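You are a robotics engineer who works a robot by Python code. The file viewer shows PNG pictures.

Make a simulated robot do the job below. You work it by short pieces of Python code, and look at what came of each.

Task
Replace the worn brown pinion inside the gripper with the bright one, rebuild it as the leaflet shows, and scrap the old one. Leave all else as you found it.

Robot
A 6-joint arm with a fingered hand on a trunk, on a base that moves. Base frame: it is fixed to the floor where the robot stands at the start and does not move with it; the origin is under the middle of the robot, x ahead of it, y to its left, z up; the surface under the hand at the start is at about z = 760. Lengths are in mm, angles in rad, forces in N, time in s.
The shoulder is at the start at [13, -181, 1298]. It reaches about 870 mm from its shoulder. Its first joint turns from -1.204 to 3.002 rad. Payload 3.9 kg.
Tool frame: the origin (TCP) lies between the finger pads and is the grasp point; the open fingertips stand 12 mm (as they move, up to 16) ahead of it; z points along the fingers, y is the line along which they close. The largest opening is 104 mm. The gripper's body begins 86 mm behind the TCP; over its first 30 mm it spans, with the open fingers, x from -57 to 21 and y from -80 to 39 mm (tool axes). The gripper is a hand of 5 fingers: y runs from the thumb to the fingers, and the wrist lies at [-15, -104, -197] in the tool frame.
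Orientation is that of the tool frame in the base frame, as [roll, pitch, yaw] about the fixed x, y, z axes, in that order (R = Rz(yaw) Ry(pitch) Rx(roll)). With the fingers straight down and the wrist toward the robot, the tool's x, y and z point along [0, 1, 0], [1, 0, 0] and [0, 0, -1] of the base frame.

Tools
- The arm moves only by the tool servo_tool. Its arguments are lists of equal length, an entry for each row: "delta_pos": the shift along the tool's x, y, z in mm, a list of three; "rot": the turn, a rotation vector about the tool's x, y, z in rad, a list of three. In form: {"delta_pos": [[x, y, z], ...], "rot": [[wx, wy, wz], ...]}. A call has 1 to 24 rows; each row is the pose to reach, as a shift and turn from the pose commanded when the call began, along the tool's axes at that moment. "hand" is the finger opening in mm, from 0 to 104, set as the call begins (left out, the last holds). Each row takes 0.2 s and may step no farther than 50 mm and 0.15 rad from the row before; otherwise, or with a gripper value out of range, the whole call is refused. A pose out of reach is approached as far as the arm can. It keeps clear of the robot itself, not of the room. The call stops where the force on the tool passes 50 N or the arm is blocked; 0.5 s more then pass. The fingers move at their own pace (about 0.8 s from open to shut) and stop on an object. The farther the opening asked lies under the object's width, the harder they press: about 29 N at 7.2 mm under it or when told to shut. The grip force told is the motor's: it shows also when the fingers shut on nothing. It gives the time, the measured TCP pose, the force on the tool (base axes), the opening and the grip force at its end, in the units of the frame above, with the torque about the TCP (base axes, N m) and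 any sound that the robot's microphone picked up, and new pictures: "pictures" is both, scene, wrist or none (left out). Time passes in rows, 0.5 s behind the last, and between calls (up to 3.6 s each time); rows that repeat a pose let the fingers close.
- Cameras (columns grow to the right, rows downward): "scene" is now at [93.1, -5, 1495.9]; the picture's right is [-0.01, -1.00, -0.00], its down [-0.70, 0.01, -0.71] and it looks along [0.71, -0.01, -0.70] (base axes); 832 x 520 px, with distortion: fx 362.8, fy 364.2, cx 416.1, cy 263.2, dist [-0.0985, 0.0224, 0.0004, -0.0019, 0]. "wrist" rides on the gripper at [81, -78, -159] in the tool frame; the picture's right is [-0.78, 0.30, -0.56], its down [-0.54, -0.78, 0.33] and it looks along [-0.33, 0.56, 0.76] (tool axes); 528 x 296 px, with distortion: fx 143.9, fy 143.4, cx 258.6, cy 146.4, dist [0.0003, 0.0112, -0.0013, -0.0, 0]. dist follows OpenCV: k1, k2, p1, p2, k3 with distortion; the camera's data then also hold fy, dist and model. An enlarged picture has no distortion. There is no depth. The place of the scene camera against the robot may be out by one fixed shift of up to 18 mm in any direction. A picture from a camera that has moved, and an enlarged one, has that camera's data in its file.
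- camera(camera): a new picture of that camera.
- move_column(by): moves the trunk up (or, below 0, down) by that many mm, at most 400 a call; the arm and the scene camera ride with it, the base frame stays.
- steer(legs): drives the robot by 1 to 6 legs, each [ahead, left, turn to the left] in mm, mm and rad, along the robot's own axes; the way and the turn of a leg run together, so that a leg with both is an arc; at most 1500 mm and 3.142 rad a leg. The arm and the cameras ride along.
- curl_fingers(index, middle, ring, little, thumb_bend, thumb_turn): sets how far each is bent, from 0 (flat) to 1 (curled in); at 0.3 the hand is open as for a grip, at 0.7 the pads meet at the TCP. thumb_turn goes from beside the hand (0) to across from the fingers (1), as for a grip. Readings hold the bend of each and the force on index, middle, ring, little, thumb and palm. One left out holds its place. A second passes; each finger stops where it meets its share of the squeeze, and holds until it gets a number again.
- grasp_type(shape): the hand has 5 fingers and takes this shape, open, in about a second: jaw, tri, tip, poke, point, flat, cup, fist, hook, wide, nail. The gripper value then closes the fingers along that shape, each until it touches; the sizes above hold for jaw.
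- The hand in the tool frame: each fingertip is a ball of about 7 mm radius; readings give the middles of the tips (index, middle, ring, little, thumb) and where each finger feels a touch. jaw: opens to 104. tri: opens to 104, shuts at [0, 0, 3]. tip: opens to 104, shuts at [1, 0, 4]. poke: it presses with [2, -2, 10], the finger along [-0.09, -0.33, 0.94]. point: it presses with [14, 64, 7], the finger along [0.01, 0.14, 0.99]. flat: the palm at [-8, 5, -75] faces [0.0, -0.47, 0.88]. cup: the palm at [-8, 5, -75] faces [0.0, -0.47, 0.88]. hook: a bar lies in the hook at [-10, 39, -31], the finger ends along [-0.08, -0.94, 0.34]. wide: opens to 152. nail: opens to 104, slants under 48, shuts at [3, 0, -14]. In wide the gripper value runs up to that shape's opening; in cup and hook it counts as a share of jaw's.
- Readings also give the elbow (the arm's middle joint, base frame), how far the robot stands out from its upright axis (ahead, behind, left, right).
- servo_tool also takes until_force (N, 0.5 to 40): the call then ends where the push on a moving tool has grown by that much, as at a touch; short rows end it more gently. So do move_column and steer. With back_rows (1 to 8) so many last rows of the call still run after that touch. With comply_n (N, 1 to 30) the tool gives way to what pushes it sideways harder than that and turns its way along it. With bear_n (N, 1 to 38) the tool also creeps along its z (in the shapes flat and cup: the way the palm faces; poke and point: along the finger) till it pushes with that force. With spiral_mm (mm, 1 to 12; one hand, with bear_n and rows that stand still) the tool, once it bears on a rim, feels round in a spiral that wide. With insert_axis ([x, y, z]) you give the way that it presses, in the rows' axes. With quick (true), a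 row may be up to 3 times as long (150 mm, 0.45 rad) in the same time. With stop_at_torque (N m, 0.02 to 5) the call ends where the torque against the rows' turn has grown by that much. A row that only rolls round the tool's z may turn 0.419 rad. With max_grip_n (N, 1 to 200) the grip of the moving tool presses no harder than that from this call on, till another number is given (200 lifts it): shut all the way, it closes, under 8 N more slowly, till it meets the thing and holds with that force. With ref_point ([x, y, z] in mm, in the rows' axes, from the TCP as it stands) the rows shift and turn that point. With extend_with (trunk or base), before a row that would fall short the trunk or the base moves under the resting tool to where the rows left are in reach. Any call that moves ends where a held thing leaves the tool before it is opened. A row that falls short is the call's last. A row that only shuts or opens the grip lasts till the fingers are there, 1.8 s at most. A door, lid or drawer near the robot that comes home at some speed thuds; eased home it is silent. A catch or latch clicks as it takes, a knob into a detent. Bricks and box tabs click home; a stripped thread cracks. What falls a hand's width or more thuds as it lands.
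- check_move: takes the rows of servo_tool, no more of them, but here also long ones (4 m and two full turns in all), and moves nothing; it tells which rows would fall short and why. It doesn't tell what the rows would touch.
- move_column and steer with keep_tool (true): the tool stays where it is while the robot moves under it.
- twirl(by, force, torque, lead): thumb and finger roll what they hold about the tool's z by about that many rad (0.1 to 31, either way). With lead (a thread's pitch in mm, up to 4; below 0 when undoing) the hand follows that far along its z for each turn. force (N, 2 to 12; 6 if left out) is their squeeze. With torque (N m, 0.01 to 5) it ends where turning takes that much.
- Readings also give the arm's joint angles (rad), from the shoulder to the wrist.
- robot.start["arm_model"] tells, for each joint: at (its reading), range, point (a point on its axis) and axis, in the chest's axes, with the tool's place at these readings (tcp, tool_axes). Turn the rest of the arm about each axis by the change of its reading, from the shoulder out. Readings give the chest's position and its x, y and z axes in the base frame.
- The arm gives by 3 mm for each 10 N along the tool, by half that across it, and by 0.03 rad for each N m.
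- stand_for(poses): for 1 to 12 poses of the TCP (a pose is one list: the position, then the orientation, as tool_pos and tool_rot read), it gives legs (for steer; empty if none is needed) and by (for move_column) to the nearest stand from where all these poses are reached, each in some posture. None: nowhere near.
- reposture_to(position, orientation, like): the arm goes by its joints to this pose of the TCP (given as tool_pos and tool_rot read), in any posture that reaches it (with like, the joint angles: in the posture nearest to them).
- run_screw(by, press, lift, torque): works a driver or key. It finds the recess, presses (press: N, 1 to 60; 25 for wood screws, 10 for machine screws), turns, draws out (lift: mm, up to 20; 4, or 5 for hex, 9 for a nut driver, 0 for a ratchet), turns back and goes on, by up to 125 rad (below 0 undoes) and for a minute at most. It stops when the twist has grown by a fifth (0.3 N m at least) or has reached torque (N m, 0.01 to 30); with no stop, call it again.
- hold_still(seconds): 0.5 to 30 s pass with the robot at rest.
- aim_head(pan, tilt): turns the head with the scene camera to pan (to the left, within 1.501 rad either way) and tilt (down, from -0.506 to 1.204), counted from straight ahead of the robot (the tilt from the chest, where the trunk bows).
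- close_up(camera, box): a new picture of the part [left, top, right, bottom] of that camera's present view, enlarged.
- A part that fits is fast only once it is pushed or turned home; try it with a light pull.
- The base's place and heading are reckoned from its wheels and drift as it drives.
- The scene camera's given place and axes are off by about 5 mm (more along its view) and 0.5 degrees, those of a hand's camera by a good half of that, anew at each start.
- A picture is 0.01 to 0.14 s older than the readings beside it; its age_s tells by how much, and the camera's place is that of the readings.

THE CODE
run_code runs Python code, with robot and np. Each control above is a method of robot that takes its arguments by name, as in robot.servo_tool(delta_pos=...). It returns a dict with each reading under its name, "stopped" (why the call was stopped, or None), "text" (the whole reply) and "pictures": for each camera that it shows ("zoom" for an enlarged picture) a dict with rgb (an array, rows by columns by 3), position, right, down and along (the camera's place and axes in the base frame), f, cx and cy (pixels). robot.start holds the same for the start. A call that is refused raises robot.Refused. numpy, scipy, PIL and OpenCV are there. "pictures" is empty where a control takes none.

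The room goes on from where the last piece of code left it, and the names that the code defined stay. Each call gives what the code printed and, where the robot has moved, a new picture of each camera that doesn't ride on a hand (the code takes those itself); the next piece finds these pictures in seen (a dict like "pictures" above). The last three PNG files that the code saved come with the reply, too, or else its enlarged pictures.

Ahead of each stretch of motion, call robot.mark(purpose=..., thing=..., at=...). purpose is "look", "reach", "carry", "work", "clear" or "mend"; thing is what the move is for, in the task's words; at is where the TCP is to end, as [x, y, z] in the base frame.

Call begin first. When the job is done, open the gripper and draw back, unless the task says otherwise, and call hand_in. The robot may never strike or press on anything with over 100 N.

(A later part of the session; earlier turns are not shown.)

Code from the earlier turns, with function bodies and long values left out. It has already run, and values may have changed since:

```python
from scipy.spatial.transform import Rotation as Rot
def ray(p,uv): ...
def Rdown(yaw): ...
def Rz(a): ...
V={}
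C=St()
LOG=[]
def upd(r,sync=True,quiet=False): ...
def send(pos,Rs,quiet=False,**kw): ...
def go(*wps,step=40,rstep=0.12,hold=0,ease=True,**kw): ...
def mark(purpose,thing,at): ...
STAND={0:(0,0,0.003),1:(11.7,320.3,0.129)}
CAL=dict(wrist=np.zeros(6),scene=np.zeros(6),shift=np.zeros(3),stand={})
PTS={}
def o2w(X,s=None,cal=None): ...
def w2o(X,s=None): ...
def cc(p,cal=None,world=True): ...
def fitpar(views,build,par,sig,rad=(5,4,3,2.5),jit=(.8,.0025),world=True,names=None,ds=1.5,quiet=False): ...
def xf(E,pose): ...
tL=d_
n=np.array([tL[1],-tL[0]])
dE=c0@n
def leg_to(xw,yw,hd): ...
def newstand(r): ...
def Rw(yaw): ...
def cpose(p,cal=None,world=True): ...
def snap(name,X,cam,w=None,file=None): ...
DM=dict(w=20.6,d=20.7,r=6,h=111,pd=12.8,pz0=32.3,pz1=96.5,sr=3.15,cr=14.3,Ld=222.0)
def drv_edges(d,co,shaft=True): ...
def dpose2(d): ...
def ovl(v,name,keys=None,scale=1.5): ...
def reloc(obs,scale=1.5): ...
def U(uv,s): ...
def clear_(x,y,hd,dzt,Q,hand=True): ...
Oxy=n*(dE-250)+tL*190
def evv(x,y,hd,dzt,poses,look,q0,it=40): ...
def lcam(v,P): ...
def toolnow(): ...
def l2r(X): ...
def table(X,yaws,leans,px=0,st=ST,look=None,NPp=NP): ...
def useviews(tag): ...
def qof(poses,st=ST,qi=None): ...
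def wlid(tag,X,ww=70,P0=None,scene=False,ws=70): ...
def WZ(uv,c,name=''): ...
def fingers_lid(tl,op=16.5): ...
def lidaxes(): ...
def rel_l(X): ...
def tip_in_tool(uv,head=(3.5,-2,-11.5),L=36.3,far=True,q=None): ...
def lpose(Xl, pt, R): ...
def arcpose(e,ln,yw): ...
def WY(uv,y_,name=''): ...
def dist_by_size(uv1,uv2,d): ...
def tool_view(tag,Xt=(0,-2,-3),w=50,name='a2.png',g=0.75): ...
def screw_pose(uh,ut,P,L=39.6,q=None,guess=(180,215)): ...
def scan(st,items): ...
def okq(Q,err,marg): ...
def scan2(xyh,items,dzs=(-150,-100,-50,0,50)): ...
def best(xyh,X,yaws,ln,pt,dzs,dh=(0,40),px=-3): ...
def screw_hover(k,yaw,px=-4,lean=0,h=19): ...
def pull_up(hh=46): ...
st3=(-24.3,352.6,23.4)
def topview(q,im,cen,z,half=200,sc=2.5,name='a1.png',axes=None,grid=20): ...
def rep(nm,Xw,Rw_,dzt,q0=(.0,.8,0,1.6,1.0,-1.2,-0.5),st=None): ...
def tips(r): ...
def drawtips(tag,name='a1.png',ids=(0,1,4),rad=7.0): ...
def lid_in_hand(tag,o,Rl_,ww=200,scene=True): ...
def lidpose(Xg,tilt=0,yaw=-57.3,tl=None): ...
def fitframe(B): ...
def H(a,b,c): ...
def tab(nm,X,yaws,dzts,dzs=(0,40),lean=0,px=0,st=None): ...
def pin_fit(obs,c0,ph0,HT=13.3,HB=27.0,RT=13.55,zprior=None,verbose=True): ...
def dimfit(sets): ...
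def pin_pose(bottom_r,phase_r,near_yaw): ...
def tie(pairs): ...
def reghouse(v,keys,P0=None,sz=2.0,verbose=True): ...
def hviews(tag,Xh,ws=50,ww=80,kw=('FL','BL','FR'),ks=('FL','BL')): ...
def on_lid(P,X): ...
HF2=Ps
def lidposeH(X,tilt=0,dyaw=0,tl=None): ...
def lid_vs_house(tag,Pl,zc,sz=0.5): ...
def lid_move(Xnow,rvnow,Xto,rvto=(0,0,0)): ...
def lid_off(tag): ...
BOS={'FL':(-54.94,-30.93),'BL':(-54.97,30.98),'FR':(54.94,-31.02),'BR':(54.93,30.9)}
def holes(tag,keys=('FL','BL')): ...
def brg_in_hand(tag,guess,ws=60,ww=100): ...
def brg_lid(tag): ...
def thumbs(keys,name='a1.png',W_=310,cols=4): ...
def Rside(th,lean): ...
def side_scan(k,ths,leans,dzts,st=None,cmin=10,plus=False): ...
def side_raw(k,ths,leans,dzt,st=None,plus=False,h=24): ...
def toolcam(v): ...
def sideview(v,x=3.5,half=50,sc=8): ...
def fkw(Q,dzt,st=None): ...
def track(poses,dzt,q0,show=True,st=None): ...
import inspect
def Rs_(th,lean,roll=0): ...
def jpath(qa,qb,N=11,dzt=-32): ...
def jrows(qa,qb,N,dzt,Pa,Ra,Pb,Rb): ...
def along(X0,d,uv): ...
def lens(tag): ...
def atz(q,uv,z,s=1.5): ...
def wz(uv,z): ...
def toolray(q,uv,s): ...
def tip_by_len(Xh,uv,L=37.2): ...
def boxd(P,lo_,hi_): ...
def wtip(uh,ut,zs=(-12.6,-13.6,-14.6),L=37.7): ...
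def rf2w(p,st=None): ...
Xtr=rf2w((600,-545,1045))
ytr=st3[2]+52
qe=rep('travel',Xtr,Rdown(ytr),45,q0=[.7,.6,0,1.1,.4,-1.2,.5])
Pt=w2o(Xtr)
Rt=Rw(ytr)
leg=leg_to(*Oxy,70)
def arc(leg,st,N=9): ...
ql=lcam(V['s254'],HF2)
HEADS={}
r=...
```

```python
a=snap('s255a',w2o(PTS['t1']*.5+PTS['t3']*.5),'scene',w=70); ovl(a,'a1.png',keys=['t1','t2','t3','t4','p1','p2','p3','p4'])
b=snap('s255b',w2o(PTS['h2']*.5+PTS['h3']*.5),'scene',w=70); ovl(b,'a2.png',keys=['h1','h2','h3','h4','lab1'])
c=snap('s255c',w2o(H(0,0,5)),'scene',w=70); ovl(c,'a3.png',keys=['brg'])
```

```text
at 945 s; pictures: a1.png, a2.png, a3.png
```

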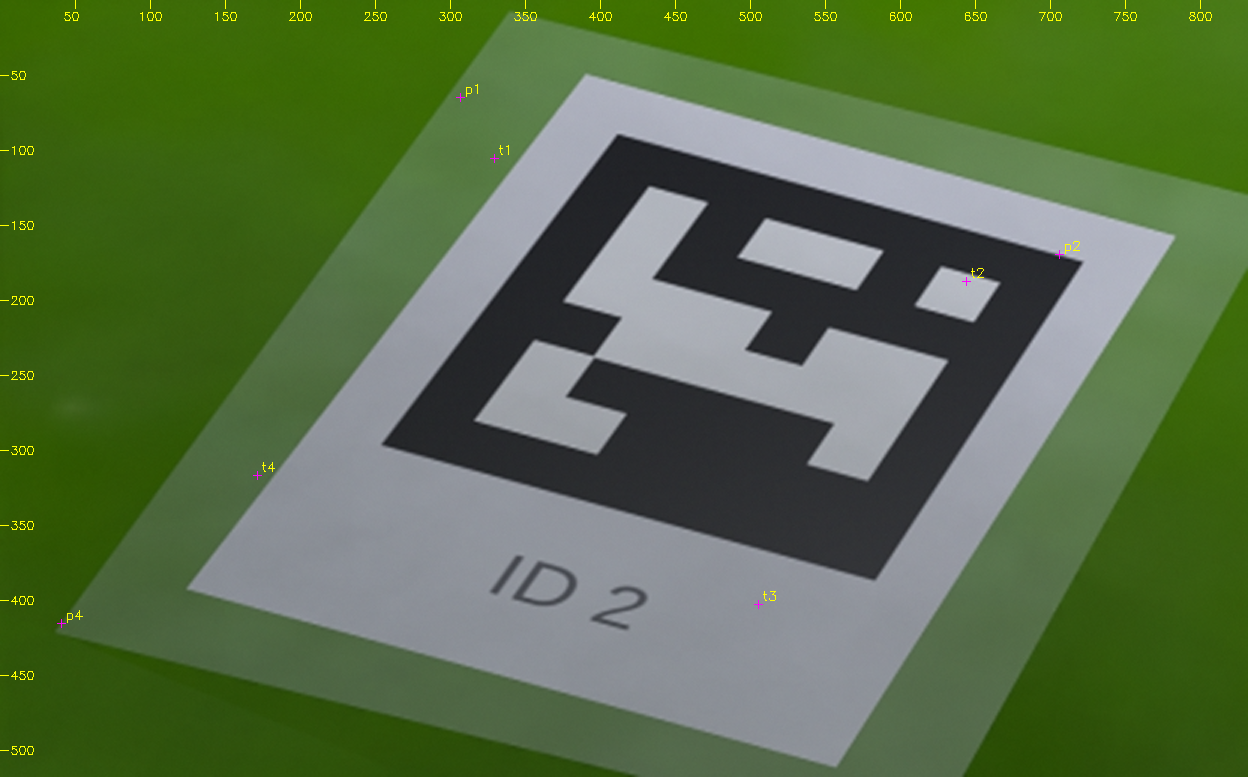

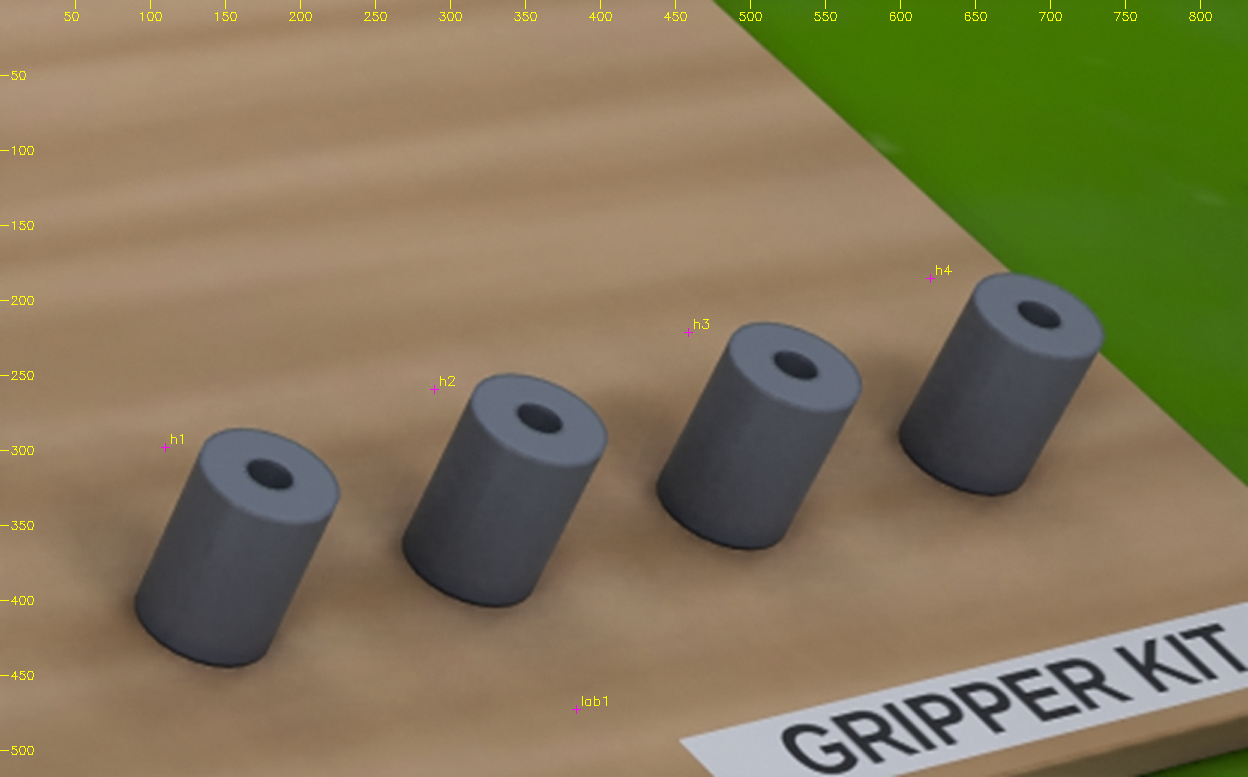

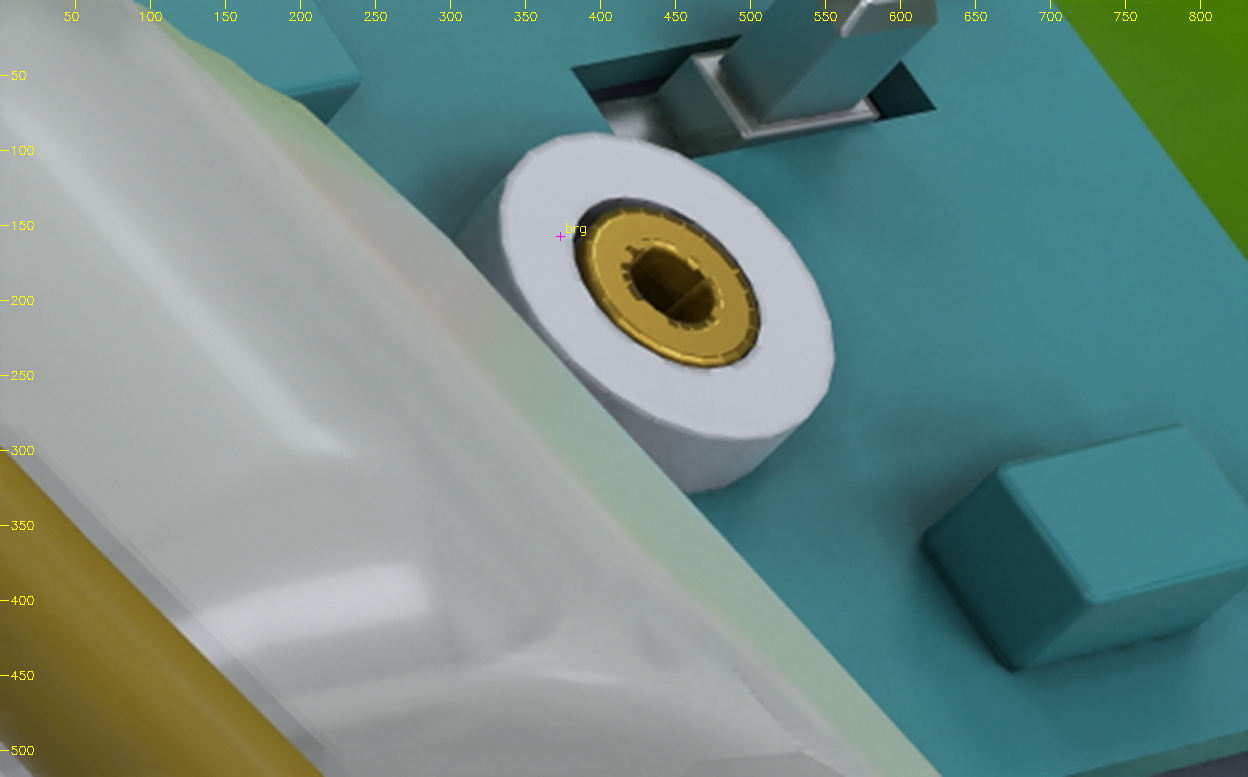

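```python
reloc({'s255a':{'t1':(618,134),'t2':(1083,261),'t3':(875,580),'t4':(382,444),'p1':(585,73),'p2':(1176,236),'p3':(836,767),'p4':(187,588)},'s255b':{'h1':(270,474),'h2':(540,418),'h3':(796,365),'h4':(1039,314)},'s255c':{tuple(H(0,0,8.7)):(667,284)}})
for s in (7,8,9,10,11): 
    w=o2w([*STAND[s][:2],0],s); print(s,w[:2].round(1),round(np.degrees(STAND[s][2]+CAL['stand'][s][2]),1),'gap %.1f v %.1f'%(dE-n@w[:2],tL@w[:2]))
Dxy=n*(dE-170)+tL*188; print(Dxy,leg_to(*Dxy,70))
stD=(*Dxy,70)
for yw in (112,116,120,125):
    for z in (1035,949): rep('D %d %d'%(yw,z),(930,548,z),Rdown(yw),-250,q0=[1.6,.8,0,.8,.3,-1.6,0],st=stD)
```

```text
stand 14 change [-1.3  -1.6  18.64] rms mm 0.49 world [  9.82 211.37] 69.43952357019637 gap 256.72730322150335
7 [ 212.6 -386.1] 97.5 gap 253.3 v -433.5
8 [ 12.  188.6] 70.8 gap 261.9 v 175.1
9 [ 94.7 229.4] 70.1 gap 170.5 v 187.7
10 [ 18.5 207.5] 69.7 gap 249.7 v 191.0
11 [ 15.4 298.1] 4.9 gap 224.0 v 277.9
[ 95.07 229.87] [46.98139759268372, -73.62223245145756, 0.010782159079896214]
D 112 1035 -250 err 0.0 marg 0.35 sv 17 vis -26 [ 1.98  0.66  0.    0.38 -0.19 -1.44  0.12] {'A': 82}
D 112 949 -250 err 0.0 marg 0.48 sv 41 vis -16 [ 1.55  0.73  0.    0.79  0.07 -1.52  0.2 ] {'A': 48, 'drv': 57}
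D 116 1035 -250 err 0.0 marg 0.33 sv 15 vis -20 [ 2.    0.67  0.    0.37 -0.16 -1.44  0.04] {'A': 83}
D 116 949 -250 err 0.0 marg 0.48 sv 40 vis -12 [ 1.55  0.75  0.    0.8   0.12 -1.52  0.14] {'A': 48, 'drv': 57}
D 120 1035 -250 err 0.0 marg 0.30 sv 11 vis -13 [ 2.03  0.67  0.    0.33 -0.13 -1.42 -0.03] {'A': 84}
D 120 949 -250 err 0.0 marg 0.49 sv 39 vis -8 [ 1.56  0.76  0.    0.79  0.17 -1.52  0.07] {'A': 49, 'drv': 56}
D 125 1035 -250 err 0.3 marg 0.14 sv 0 vis 5 [ 2.13  0.68  0.    0.18 -0.13 -1.35 -0.12] {'A': 89}
D 125 949 -250 err 0.0 marg 0.49 sv 37 vis -4 [ 1.57  0.77  0.    0.78  0.23 -1.52 -0.02] {'A': 51, 'drv': 56}
at 945 s; pictures: none, as the robot has not moved
```

```python
mark('reach','red electric screwdriver',w2o(np.array([930,548,1028.])))
r=robot.steer(legs=[leg_to(*Dxy,70)]); upd(r); newstand(r)
a=snap('s256a',w2o(PTS['t1']*.5+PTS['t3']*.5),'scene',w=70); ovl(a,'a1.png',keys=['t1','t2','t3','t4'])
b=snap('s256b',w2o(PTS['h2']*.5+PTS['h3']*.5),'scene',w=70); ovl(b,'a2.png',keys=['h1','h2','h3','h4'])
c=snap('s256c',w2o(np.array([930,548,915.])),'scene',w=110); ovl(c,'a3.png',keys=['dh','dtop','yh','ytop'])
```

```text
t 947.0 pos [ 848.9  565.1 1046.5] rpy [179.97  -0.23 118.95] F [-0.4, -0.7, 0.4] M [-0.03, 0.01, -0.01] w 97.5 gf 0.0 ff [0.0, 0.0, 0.0, 0.0, 0.0, 0.0] stop None
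   > stops so far: 2
stand 15 (112.9, 228.5, 1.168) [-18.59   2.9    0.05]
at 952 s; pictures: scene, a1.png, a2.png, a3.png
```

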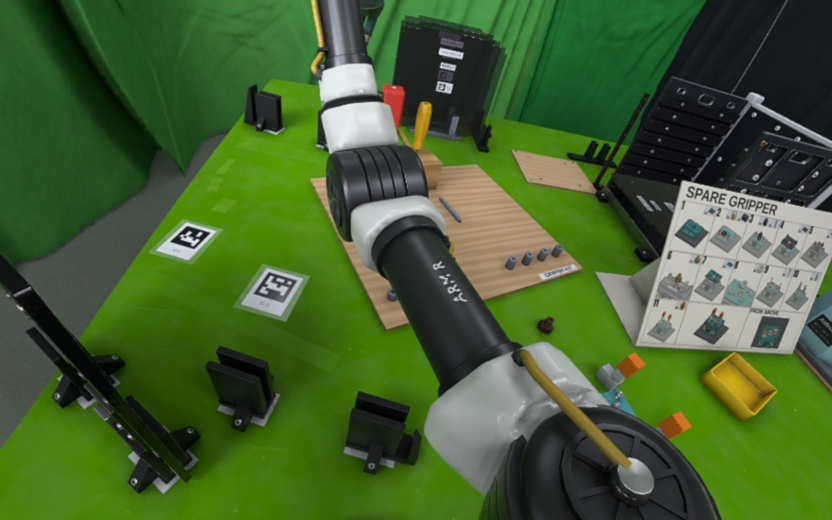

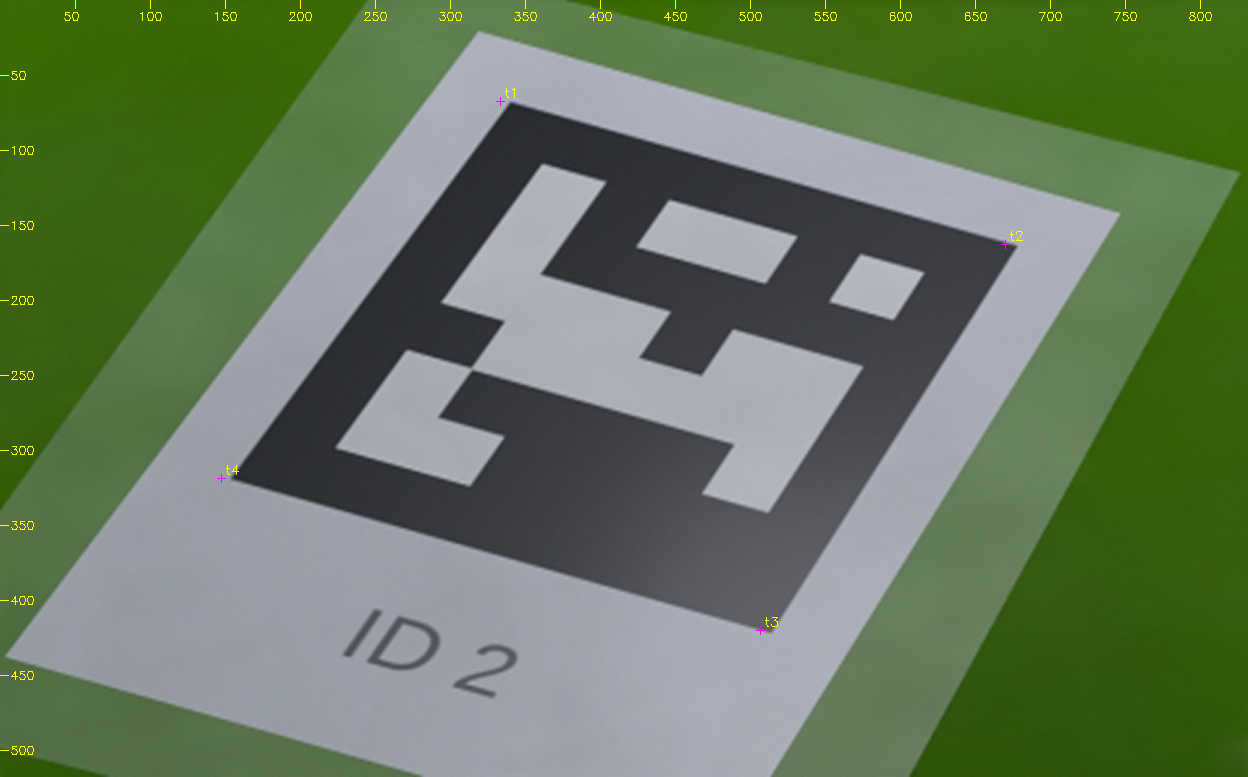

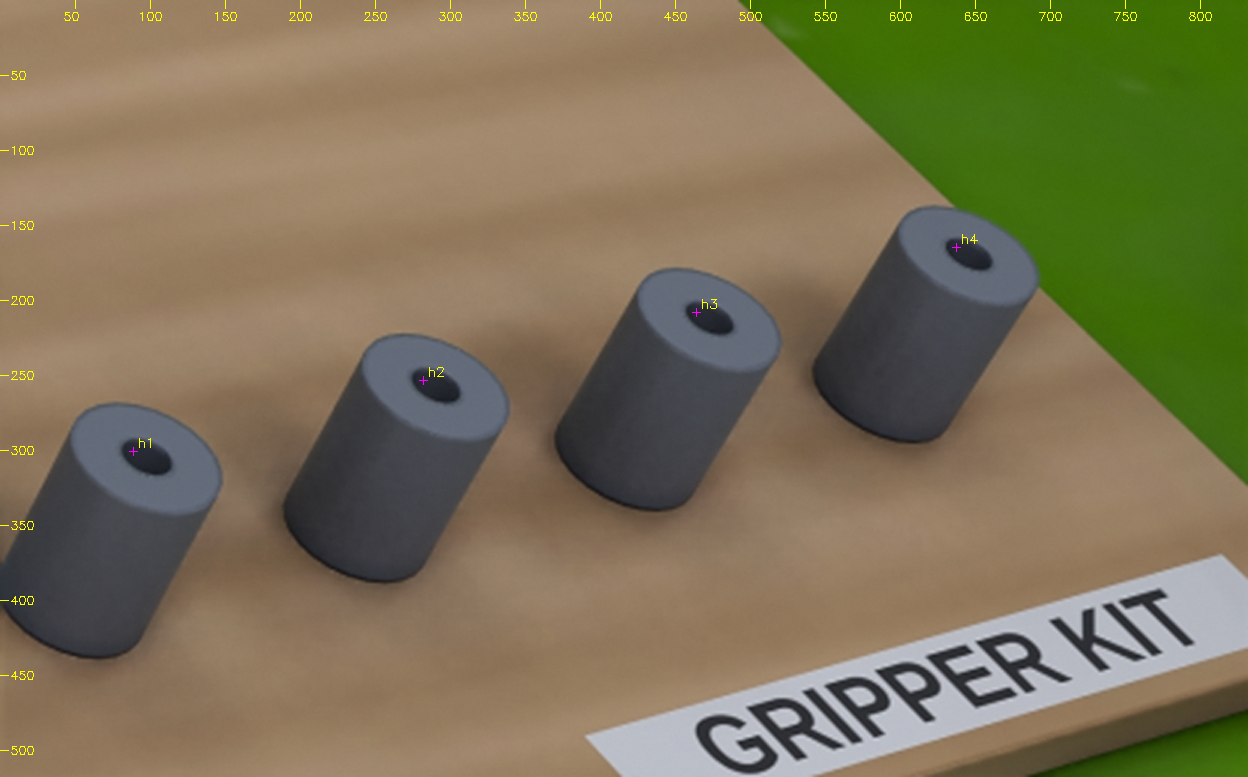

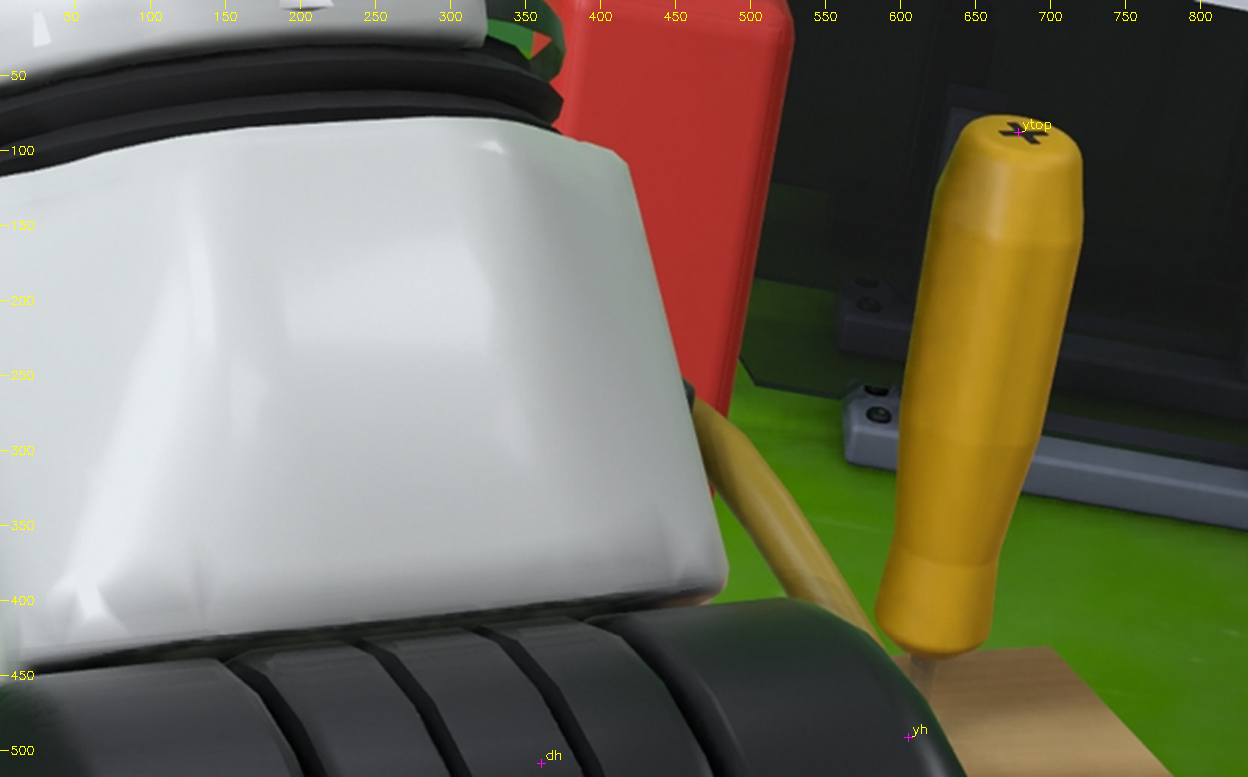

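```python
reloc({'s256a':{'t1':(510,102),'t2':(1018,246),'t3':(772,632),'t4':(231,479)},'s256b':{'h1':(147,457),'h2':(436,385),'h3':(710,318),'h4':(969,254)}})
print(DM)
Ph=w2o(np.array([930,548,1022.])); Rh=Rw(115)
r=go((Ph+[-25,0,8],Rh),(Ph,Rh),step=30,hand=76,max_grip_n=200); print(r['joint angles'])
a=snap('w257',w2o(np.array([930,548,940.])),'wrist',w=130); ovl(a,'a2.png',keys=['dh','dtop','yh','ytop'],scale=2)
c=snap('s257',w2o(np.array([930,548,950.])),'scene',w=110); ovl(c,'a1.png',keys=['dh','dtop','yh','ytop'])
```

```text
stand 15 change [0.35 0.23 1.79] rms mm 0.12 world [ 94.66 231.63] 69.94288613102779 gap 169.83121595008777
{'w': np.float64(20.418649561512833), 'd': np.float64(20.846954691507207), 'r': 6, 'h': 111, 'pd': np.float64(12.860570827262816), 'pz0': 32.3, 'pz1': np.float64(96.85816545003362), 'sr': 3.15, 'cr': 14.3, 'Ld': 225.5}
t 956.3 pos [ 963.8  500.4 1021.4] rpy [179.74  -0.06 112.07] F [-0.3, -0.1, -0.2] M [-0.02, 0.0, -0.02] w 75.9 gf 0.0 ff [0.0, 0.0, 0.0, 0.0, 0.0, 0.0] stop None
   > joints allow a turn about the tool's z of: [0.349, -0.175]
   > stops so far: 2
[1.911, 0.667, 0.0, 0.483, -0.119, -1.477, 0.07]
at 956 s; pictures: scene, a2.png, a1.png
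```

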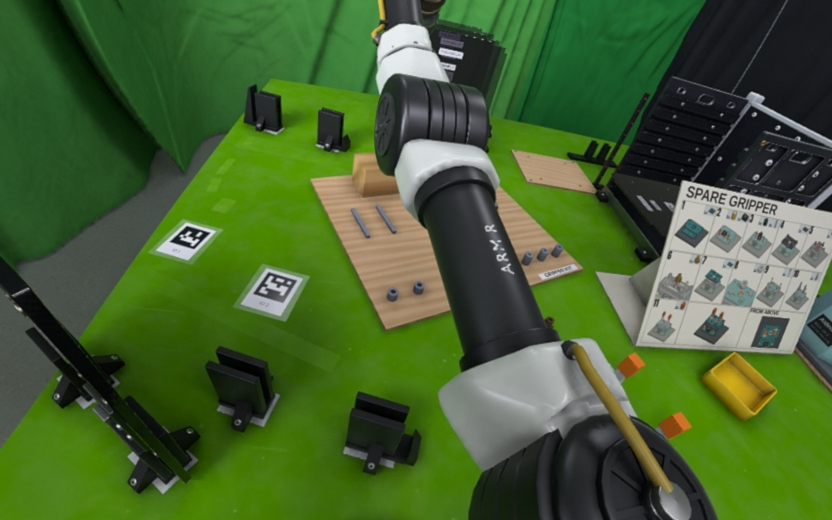

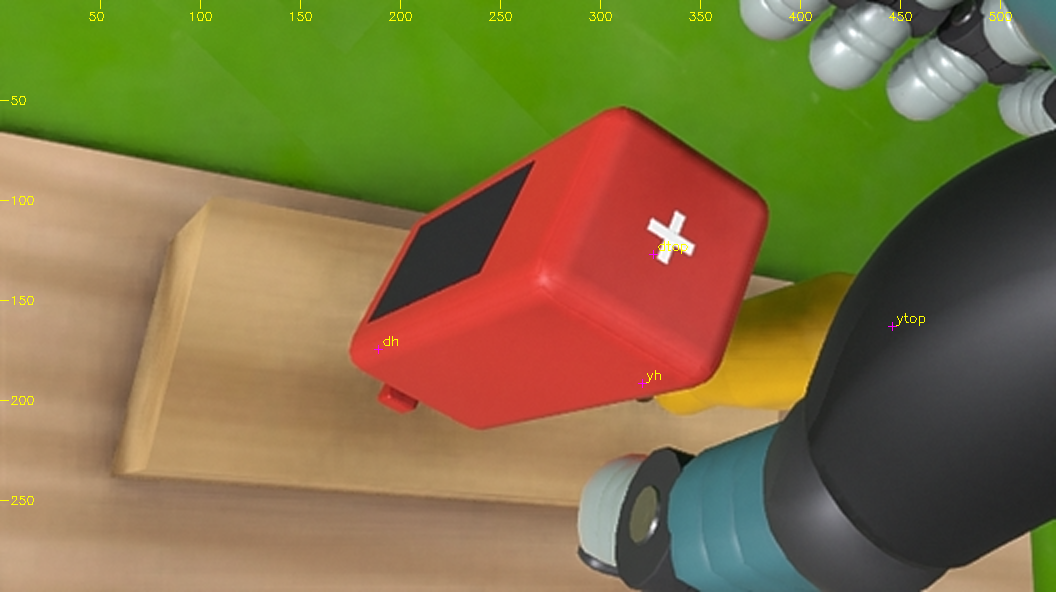

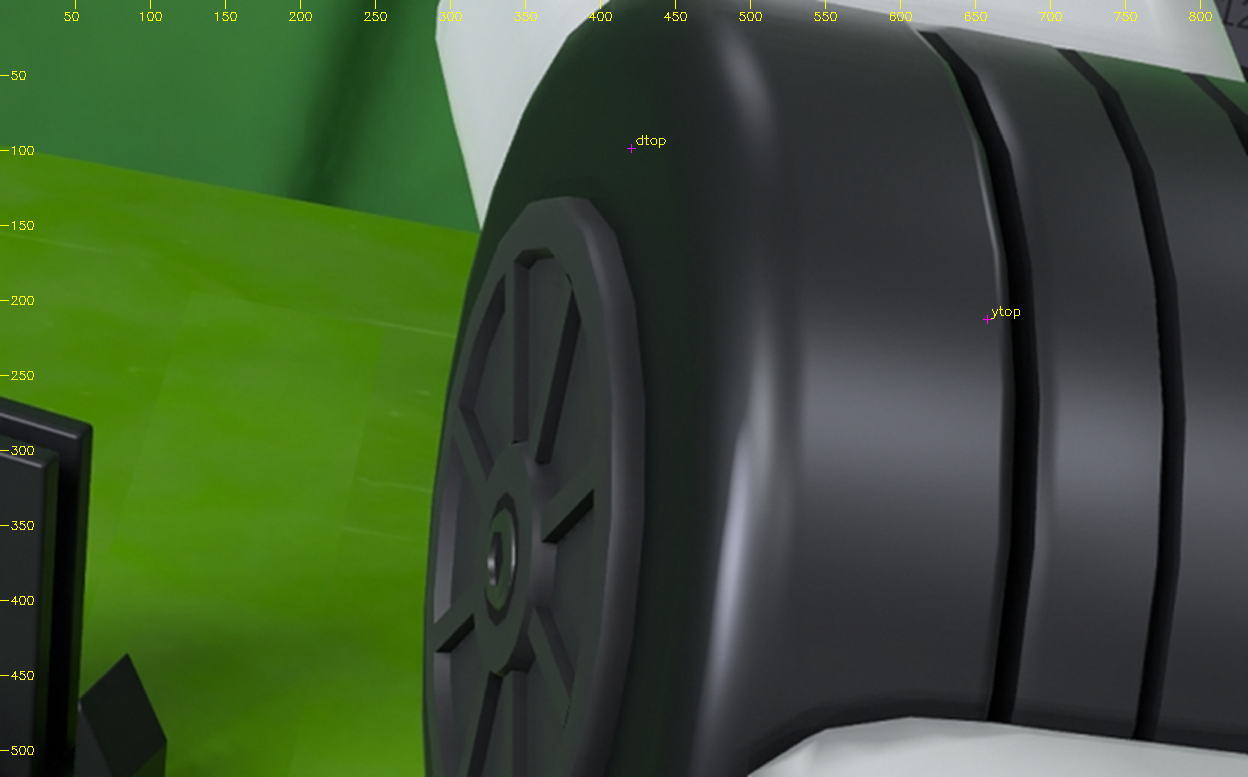

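```python
v=V['w257']; q=cc(v)
o,vv=ray(q,U((671,237),2)); T0=o+vv*(995-o[2])/vv[2]; print('top',T0)
d=dict(DM,tx=930,ty=548,tz=769.5,rx=-np.degrees((T0[1]-548)/225),ry=np.degrees((T0[0]-930)/225),dyaw=112)
def build_d2(d,p):
    o,R=dpose2(d); E,B=drv_edges(d,(cpose(p,{k:v for k,v in CAL.items() if k!='jit'})[0]-o)@R,shaft=False); return xf(E,(o,R)),[((o,R),B)]
d=fitpar([v],build_d2,d,dict(tx=2,ty=2,tz=1,rx=1.5,ry=1.5,dyaw=8),rad=(12,9,6,4,3),jit=None,names=['a1.png'])
o,Rd_=dpose2(d); print('top',o,'at grip height',o-Rd_[:,2]*(o[2]-945)); p,R=toolnow(); print('tool world',o2w(p))
```

```text
top [935.24 547.97 995.  ]
n [228] med 0.28 tx=929.60(1.35) ty=548.01(0.67) tz=770.34(0.92) rx=-0.20(0.23) ry=0.94(0.46) dyaw=113.61(0.40)
top [933.31 548.8  995.81] at grip height [932.48 548.62 945.01]
tool world [ 931.42  547.28 1021.  ]
at 956 s; pictures: a1.png
```

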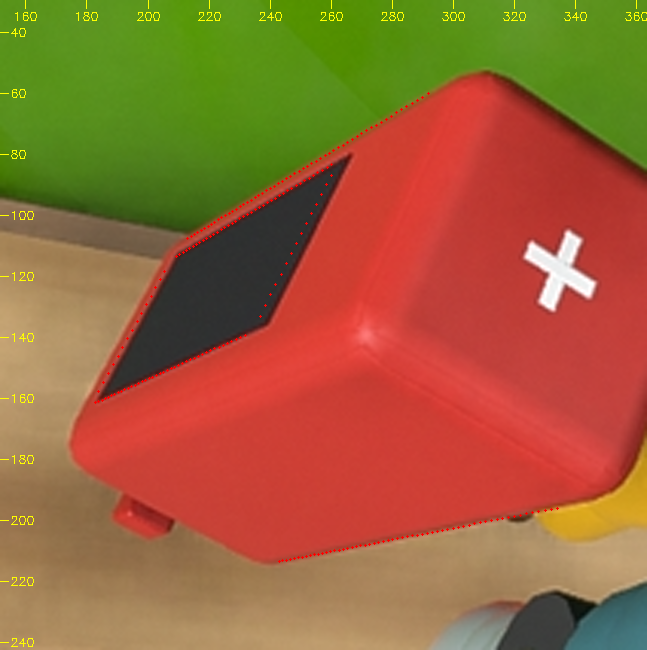

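```python
Rg=Rw(114); p,R=toolnow()
Pg=C.p+(w2o(np.array([932.5,548.6,948.8]))-p)+Rg@np.array([2.0,0,0])
mark('reach','red electric screwdriver',Pg)
r=go((Pg+[0,0,50],Rg),(Pg,Rg),step=20,hand=64)
a=snap('w258',w2o(np.array([932,548,930.])),'wrist',w=150); ovl(a,'a2.png',keys=['x'],scale=2)
d2=fitpar([a],build_d2,d,dict(tx=2,ty=2,tz=1,rx=1.5,ry=1.5,dyaw=4),rad=(12,9,6,4,3),jit=None)
o,Rd_=dpose2(d2); p,R=toolnow(); print('grip point in tool',(w2o(o-Rd_[:,2]*(o[2]-945))-p)@R,'top',(w2o(o)-p)@R)
```

```text
t 958.3 pos [966.5 505.2 949.9] rpy [-179.85   -0.17  110.87] F [-0.3, 0.9, 0.3] M [-0.01, -0.01, -0.01] w 64.4 gf 0.1 ff [0.0, 0.0, 0.0, 0.0, 0.0, 0.0] stop None
   > joints allow a turn about the tool's z of: [0.524, -0.524]
   > stops so far: 2
n [170] med 0.06 tx=929.41(1.34) ty=549.78(0.56) tz=770.51(0.97) rx=0.03(0.19) ry=1.70(0.48) dyaw=114.50(0.46)
grip point in tool [-4.55  1.44  3.37] top [ -5.14   2.71 -47.51]
at 958 s; pictures: scene, a2.png
```

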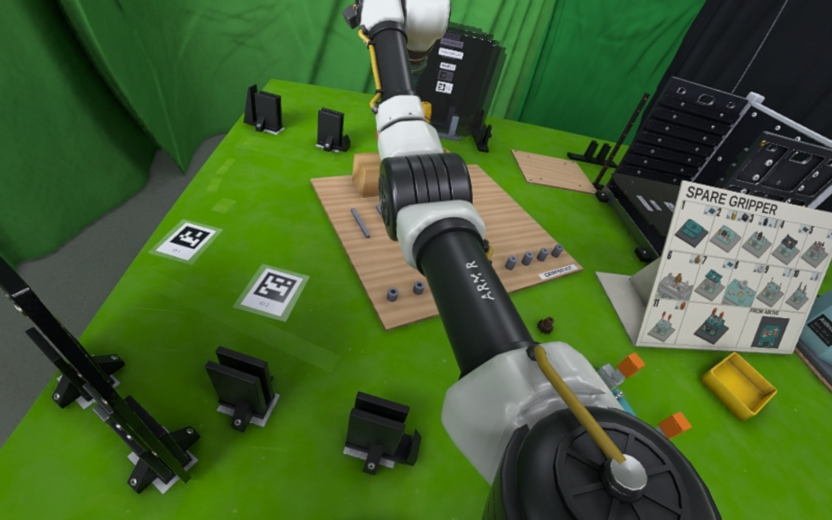

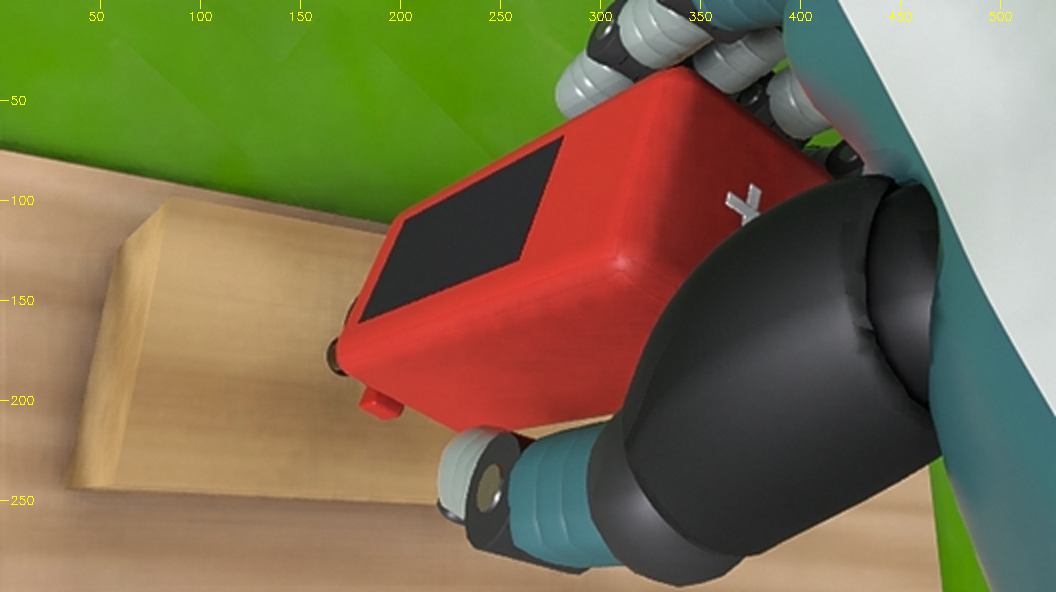

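```python
B=C.p+C.R@np.array([-2.6,1.0,0])
r=send([B]*5,[C.R]*5,hand=0,max_grip_n=200); print(r['fingertips'])
if r['grasp_force']>25 and 25<r['grip_width']<36:
    mark('carry','red electric screwdriver',C.p+[0,0,82])
    r=go((C.p+[0,0,82],C.R),step=16); print(r['fingertips'],r['joint angles'])
    p,R=toolnow(); a=snap('w259',p+R@[0,0,40],'wrist',w=150); ovl(a,'a2.png',keys=['x'],scale=2)
```

```text
t 959.8 pos [968.4 504.8 947.7] rpy [-179.97   -0.06  110.87] F [0.5, -0.6, 0.7] M [0.0, -0.02, -0.03] w 36.1 gf 28.6 ff [7.9, 4.2, 1.0, 0.1, 13.0, 0.0] stop None
   > mean force: [0.2, 0.0, -0.32]
   > touch: [[6.0, 20.0, 3.9], [-11.1, 19.8, 3.4], [-22.4, 17.6, 0.8], -, [0.4, -21.5, 3.1]]
   > joints allow a turn about the tool's z of: [0.698, -0.524]
   > stops so far: 2
[[6.4, 24.0, 4.6], [-11.0, 23.5, 3.9], [-26.7, 21.6, 1.1], [-42.8, 20.3, -11.6], [0.2, -28.4, 2.6]]
at 960 s; pictures: scene
```

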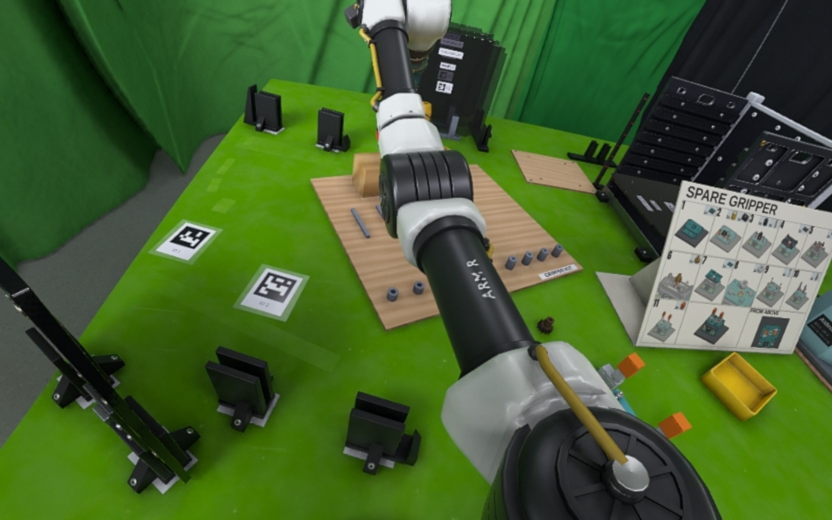

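```python
mark('carry','red electric screwdriver',C.p+[0,0,82])
r=send([C.p+[0,0,z] for z in (0,3,12,26,42,58,72,82)],[C.R]*8); print(r['fingertips'],r['joint angles'])
p,R=toolnow(); a=snap('w259',p+R@[0,0,40],'wrist',w=150); ovl(a,'a2.png',keys=['x'],scale=2)
```

```text
t 962.1 pos [ 967.5  503.4 1029.9] rpy [-179.79   -0.06  110.87] F [-1.0, 0.0, -3.5] M [0.04, 0.03, 0.0] w 29.5 gf 28.2 ff [15.4, 9.9, 2.7, 0.0, 28.4, 0.0] stop None
   > touch: [[7.5, 20.0, 3.6], [-11.3, 19.5, 3.4], [-23.4, 17.0, 0.1], -, [0.4, -22.6, 3.4]]
   > joints allow a turn about the tool's z of: [0.175, 0.0]
   > stops so far: 2
[[6.8, 24.7, 4.1], [-11.0, 23.5, 3.9], [-27.8, 18.6, 0.5], [-43.4, 19.6, -11.9], [0.3, -27.5, 3.4]] [2.114, 0.639, 0.0, 0.131, -0.267, -1.299, 0.112]
at 962 s; pictures: scene, a2.png
```

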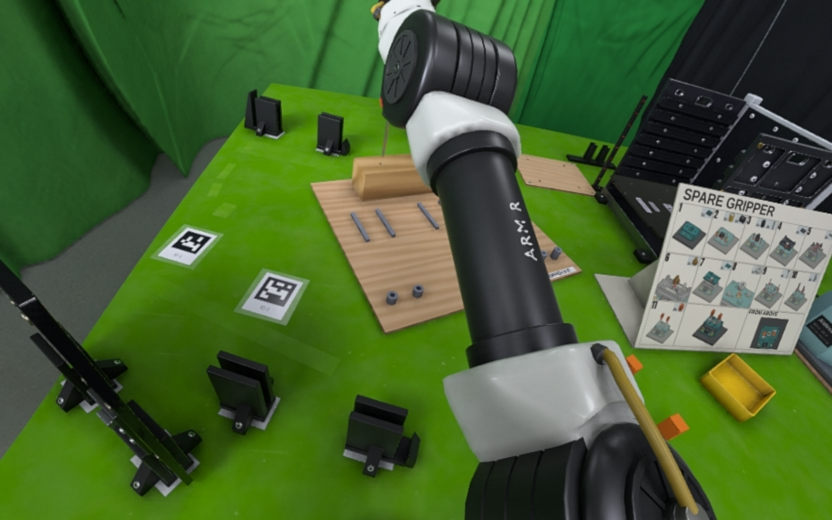

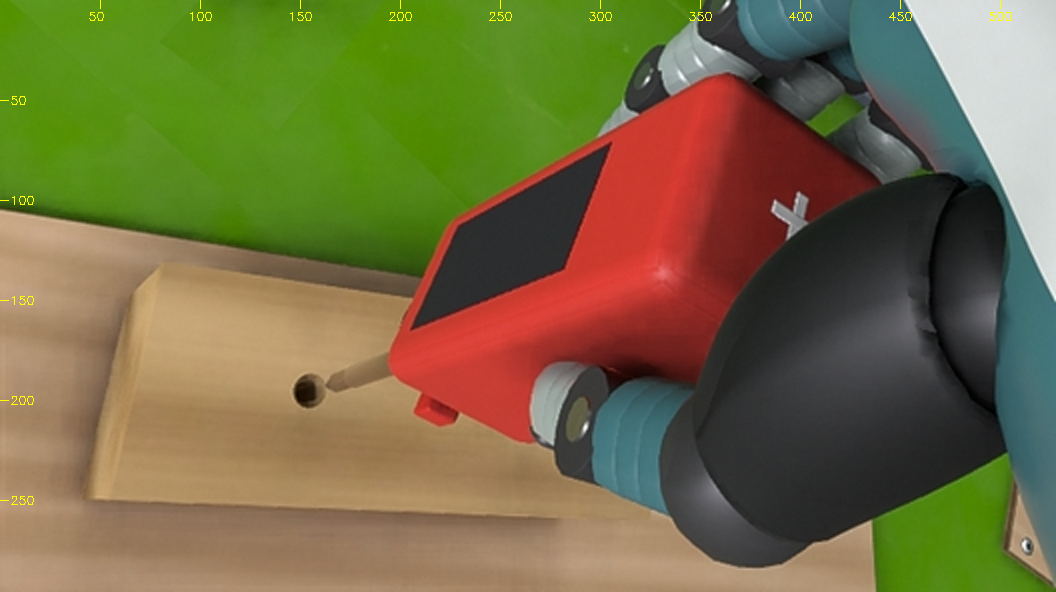

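```python
stD=(94.7,231.6,69.9); stO=(*Oxy,70); stS=(213,-389,97.7)
def legw(a,b):
    phi=np.radians(b[2]-a[2]); d=Rz(np.radians(a[2]))[:2,:2].T@(np.array(b[:2])-a[:2])
    M=np.eye(2) if abs(phi)<1e-4 else np.array([[np.sin(phi),-(1-np.cos(phi))],[1-np.cos(phi),np.sin(phi)]])/phi
    return [*np.linalg.solve(M,d),phi]
for s in arc(legw(stO,stS),stO): print(np.round(s,0),'gap %.0f'%(dE-n@np.array(s[:2])),'hand',rf2w((600,-545,1045),s).round(0))
for v_ in (-50,0,50,100,150):
    X=np.r_[n*(dE-32)+tL*v_,817.5]; out=[]
    for dzt in (53,0,-50):
        for dz in (0,200):
            Q,err,marg,sv,vis,el=evv(*stS,dzt,[(X+[0,0,dz],Rdown(108.5))],[X-[0,0,60]],np.array([[.4,.1,0,1.4,-.4,-1.3,1.4]]),it=80)
            out.append('%d/%d: e%.0f m%.2f s%d v%d %s'%(dzt,dz,err[0],marg[0],sv[0],vis[0],Q[0][[0,1,3,4,5,6]].round(2).tolist()))
    print(v_,X.round(0)); print('   '+'\n   '.join(out))
for i in (64,65,66): print(LOG[i]['tool_pos'],LOG[i]['force'],LOG[i]['stopped'],o2w(LOG[i]['tool_pos'],7).round(1),dE-n@o2w(LOG[i]['tool_pos'],7)[:2],[l for l in LOG[i]['text'].split('\n') if 'sound' in l or 'click' in l])
```

```text
[ 19. 206.  70.] gap 250 hand [ 736.  584. 1045.]
[ 27. 128.  73.] gap 267 hand [ 720.  548. 1045.]
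[40. 50. 77.] gap 279 hand [ 706.  511. 1045.]
[ 57. -27.  80.] gap 287 hand [ 695.  473. 1045.]
[  80. -103.   84.] gap 290 hand [ 686.  435. 1045.]
[ 106. -177.   87.] gap 288 hand [ 679.  396. 1045.]
[ 138. -250.   91.] gap 281 hand [ 674.  357. 1045.]
[ 173. -321.   94.] gap 270 hand [ 672.  318. 1045.]
[ 213. -389.   98.] gap 254 hand [ 673.  279. 1045.]
-50 [301.  48. 818.]
   53/0: e10 m0.00 s96 v7 [0.14, -0.4, 1.24, -1.07, -1.4, 1.63]
   53/200: e108 m0.00 s101 v-14 [0.27, -0.4, 1.72, -1.28, -1.71, 1.12]
   0/0: e41 m0.00 s104 v3 [0.14, -0.4, 1.41, -1.11, -1.49, 1.49]
   0/200: e119 m0.00 s97 v-9 [0.37, -0.4, 1.78, -1.36, -1.8, 1.0]
   -50/0: e74 m0.00 s107 v-8 [0.16, -0.4, 1.57, -1.18, -1.56, 1.34]
   -50/200: e129 m0.00 s93 v-12 [0.49, -0.4, 1.83, -1.44, -1.87, 0.87]
0 [285.  95. 818.]
   53/0: e0 m0.02 s85 v15 [0.32, -0.38, 1.02, -1.03, -1.41, 1.71]
   53/200: e75 m0.00 s104 v-6 [0.42, -0.4, 1.51, -1.18, -1.76, 1.23]
   0/0: e17 m0.00 s95 v15 [0.31, -0.4, 1.2, -1.05, -1.51, 1.57]
   0/200: e85 m0.00 s102 v-5 [0.5, -0.4, 1.57, -1.23, -1.85, 1.12]
   -50/0: e47 m0.00 s103 v3 [0.32, -0.4, 1.37, -1.1, -1.6, 1.43]
   -50/200: e93 m0.00 s101 v-14 [0.61, -0.4, 1.63, -1.29, -1.94, 1.01]
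50 [270. 143. 818.]
   53/0: e0 m0.05 s62 v13 [0.53, -0.35, 0.71, -0.97, -1.38, 1.82]
   53/200: e45 m0.00 s97 v-6 [0.57, -0.4, 1.28, -1.08, -1.78, 1.35]
   0/0: e0 m0.01 s79 v19 [0.49, -0.39, 0.94, -0.99, -1.5, 1.67]
   0/200: e54 m0.00 s99 v-11 [0.64, -0.4, 1.34, -1.11, -1.87, 1.26]
   -50/0: e20 m0.00 s91 v15 [0.49, -0.4, 1.13, -1.03, -1.61, 1.53]
   -50/200: e63 m0.00 s100 v-14 [0.74, -0.4, 1.4, -1.16, -1.96, 1.15]
100 [254. 190. 818.]
   53/0: e13 m0.00 s0 v-33 [0.92, -0.32, 0.03, -0.92, -1.19, 2.11]
   53/200: e15 m0.00 s81 v-12 [0.74, -0.4, 1.0, -0.97, -1.75, 1.48]
   0/0: e0 m0.05 s48 v7 [0.73, -0.35, 0.56, -0.92, -1.44, 1.82]
   0/200: e25 m0.00 s85 v-18 [0.8, -0.4, 1.07, -0.99, -1.85, 1.4]
   -50/0: e0 m0.01 s70 v15 [0.69, -0.39, 0.82, -0.95, -1.57, 1.66]
   -50/200: e34 m0.00 s89 v-22 [0.88, -0.4, 1.14, -1.03, -1.94, 1.3]
150 [238. 237. 818.]
   53/0: e131 m0.00 s0 v-51 [1.07, -0.31, 0.03, -0.92, -1.05, 2.19]
   53/200: e0 m0.02 s51 v-36 [0.97, -0.38, 0.61, -0.86, -1.67, 1.65]
   0/0: e18 m0.00 s0 v-35 [1.03, -0.33, 0.03, -0.86, -1.22, 2.04]
   0/200: e0 m0.01 s58 v-35 [1.01, -0.39, 0.71, -0.87, -1.77, 1.56]
   -50/0: e0 m0.05 s20 v-18 [1.01, -0.35, 0.27, -0.84, -1.43, 1.88]
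   -50/200: e5 m0.00 s66 v-36 [1.07, -0.4, 0.81, -0.89, -1.87, 1.47]
[268.8, 137.1, 818.1] [0.2, 0.2, -3.6] None [256.4 142.3 818.1] 44.69017376704488 []
[274.6, 139.3, 818.8] [0.0, -0.1, -4.2] None [262.1 144.7 818.8] 38.503557701706484 []
[286.1, 141.5, 817.4] [-0.8, -0.4, -4.1] None [273.5 147.3 817.4] 26.85389413583397 ['heard: click']
at 962 s; pictures: none, as the robot has not moved
```

```python
res=[]
for gap in (255,290,335,380,430):
    for hd in (70,85,98,110,120,130):
        xy=n*(dE-gap)+tL*(-400); vs_=np.arange(-150,251,50)
        for dzt in (53,):
            ps=[(np.r_[n*(dE-32)+tL*v_,z],Rdown(108.5)) for v_ in vs_ for z in (817.5,960)]
            Q,err,marg,sv,vis,el=evv(*xy,hd,dzt,ps,[p[0]-[0,0,60] for p in ps],np.array([[.4,.1,0,1.4,-.2,-1.3,1.2]]*len(ps)),it=60)
            out=[]
            for j,v_ in enumerate(vs_):
                i=[2*j,2*j+1]
                if err[i].max()<.5 and sv[i].min()>30 and Q[i,1].min()>-0.12: out.append('dv%d(q2 %.2f s%d v%d q7 %.1f)'%(v_+400,Q[i,1].min(),sv[i].min(),vis[2*j],Q[2*j,6]))
            if out: print(gap,hd,dzt,' '.join(out))
```

```text
255 120 53 dv450(q2 -0.08 s108 v0 q7 1.8) dv500(q2 -0.05 s94 v-1 q7 1.8) dv550(q2 -0.02 s70 v-2 q7 1.9)
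255 130 53 dv600(q2 0.16 s56 v-15 q7 1.9)
290 120 53 dv300(q2 -0.12 s74 v-6 q7 1.8) dv450(q2 0.01 s104 v-8 q7 1.8) dv500(q2 0.03 s96 v-7 q7 1.8) dv550(q2 0.04 s72 v-5 q7 1.8)
290 130 53 dv550(q2 0.21 s87 v-19 q7 1.9) dv600(q2 0.22 s58 v-18 q7 1.9)
335 110 53 dv300(q2 -0.12 s81 v-8 q7 1.6) dv350(q2 -0.09 s91 v-7 q7 1.6) dv400(q2 -0.07 s103 v-6 q7 1.6) dv450(q2 -0.06 s100 v-5 q7 1.7) dv500(q2 -0.05 s82 v-3 q7 1.7) dv550(q2 -0.04 s48 v-10 q7 1.8)
335 120 53 dv450(q2 0.11 s94 v-19 q7 1.8) dv500(q2 0.12 s96 v-16 q7 1.8) dv550(q2 0.12 s72 v-10 q7 1.8)
335 130 53 dv550(q2 0.30 s85 v-27 q7 1.9) dv600(q2 0.29 s57 v-22 q7 1.9)
380 110 53 dv250(q2 0.06 s62 v-24 q7 1.7) dv300(q2 0.06 s72 v-22 q7 1.6) dv350(q2 0.05 s85 v-20 q7 1.6) dv400(q2 0.05 s97 v-17 q7 1.6) dv450(q2 0.05 s100 v-14 q7 1.6) dv500(q2 0.04 s81 v-10 q7 1.7) dv550(q2 0.04 s45 v-15 q7 1.8)
380 120 53 dv450(q2 0.22 s83 v-30 q7 1.7) dv500(q2 0.21 s93 v-25 q7 1.7) dv550(q2 0.20 s70 v-15 q7 1.8)
380 130 53 dv550(q2 0.39 s77 v-31 q7 1.8) dv600(q2 0.37 s53 v-28 q7 1.8)
430 98 53 dv250(q2 0.04 s76 v-27 q7 1.5) dv300(q2 0.01 s89 v-22 q7 1.4) dv350(q2 -0.02 s101 v-18 q7 1.5) dv400(q2 -0.04 s98 v-13 q7 1.5) dv450(q2 -0.06 s82 v-9 q7 1.6) dv500(q2 -0.07 s49 v-14 q7 1.7)
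430 110 53 dv250(q2 0.24 s42 v-38 q7 1.7) dv300(q2 0.22 s57 v-38 q7 1.7) dv350(q2 0.19 s73 v-34 q7 1.6) dv400(q2 0.17 s89 v-30 q7 1.6) dv450(q2 0.15 s97 v-24 q7 1.6) dv500(q2 0.14 s77 v-16 q7 1.7) dv550(q2 0.12 s35 v-21 q7 1.7)
430 120 53 dv450(q2 0.34 s72 v-41 q7 1.7) dv500(q2 0.31 s87 v-32 q7 1.7) dv550(q2 0.29 s63 v-22 q7 1.7)
430 130 53 dv500(q2 0.51 s50 v-29 q7 1.9) dv550(q2 0.48 s68 v-30 q7 1.8) dv600(q2 0.44 s43 v-33 q7 1.8)
at 962 s; pictures: none, as the robot has not moved
```

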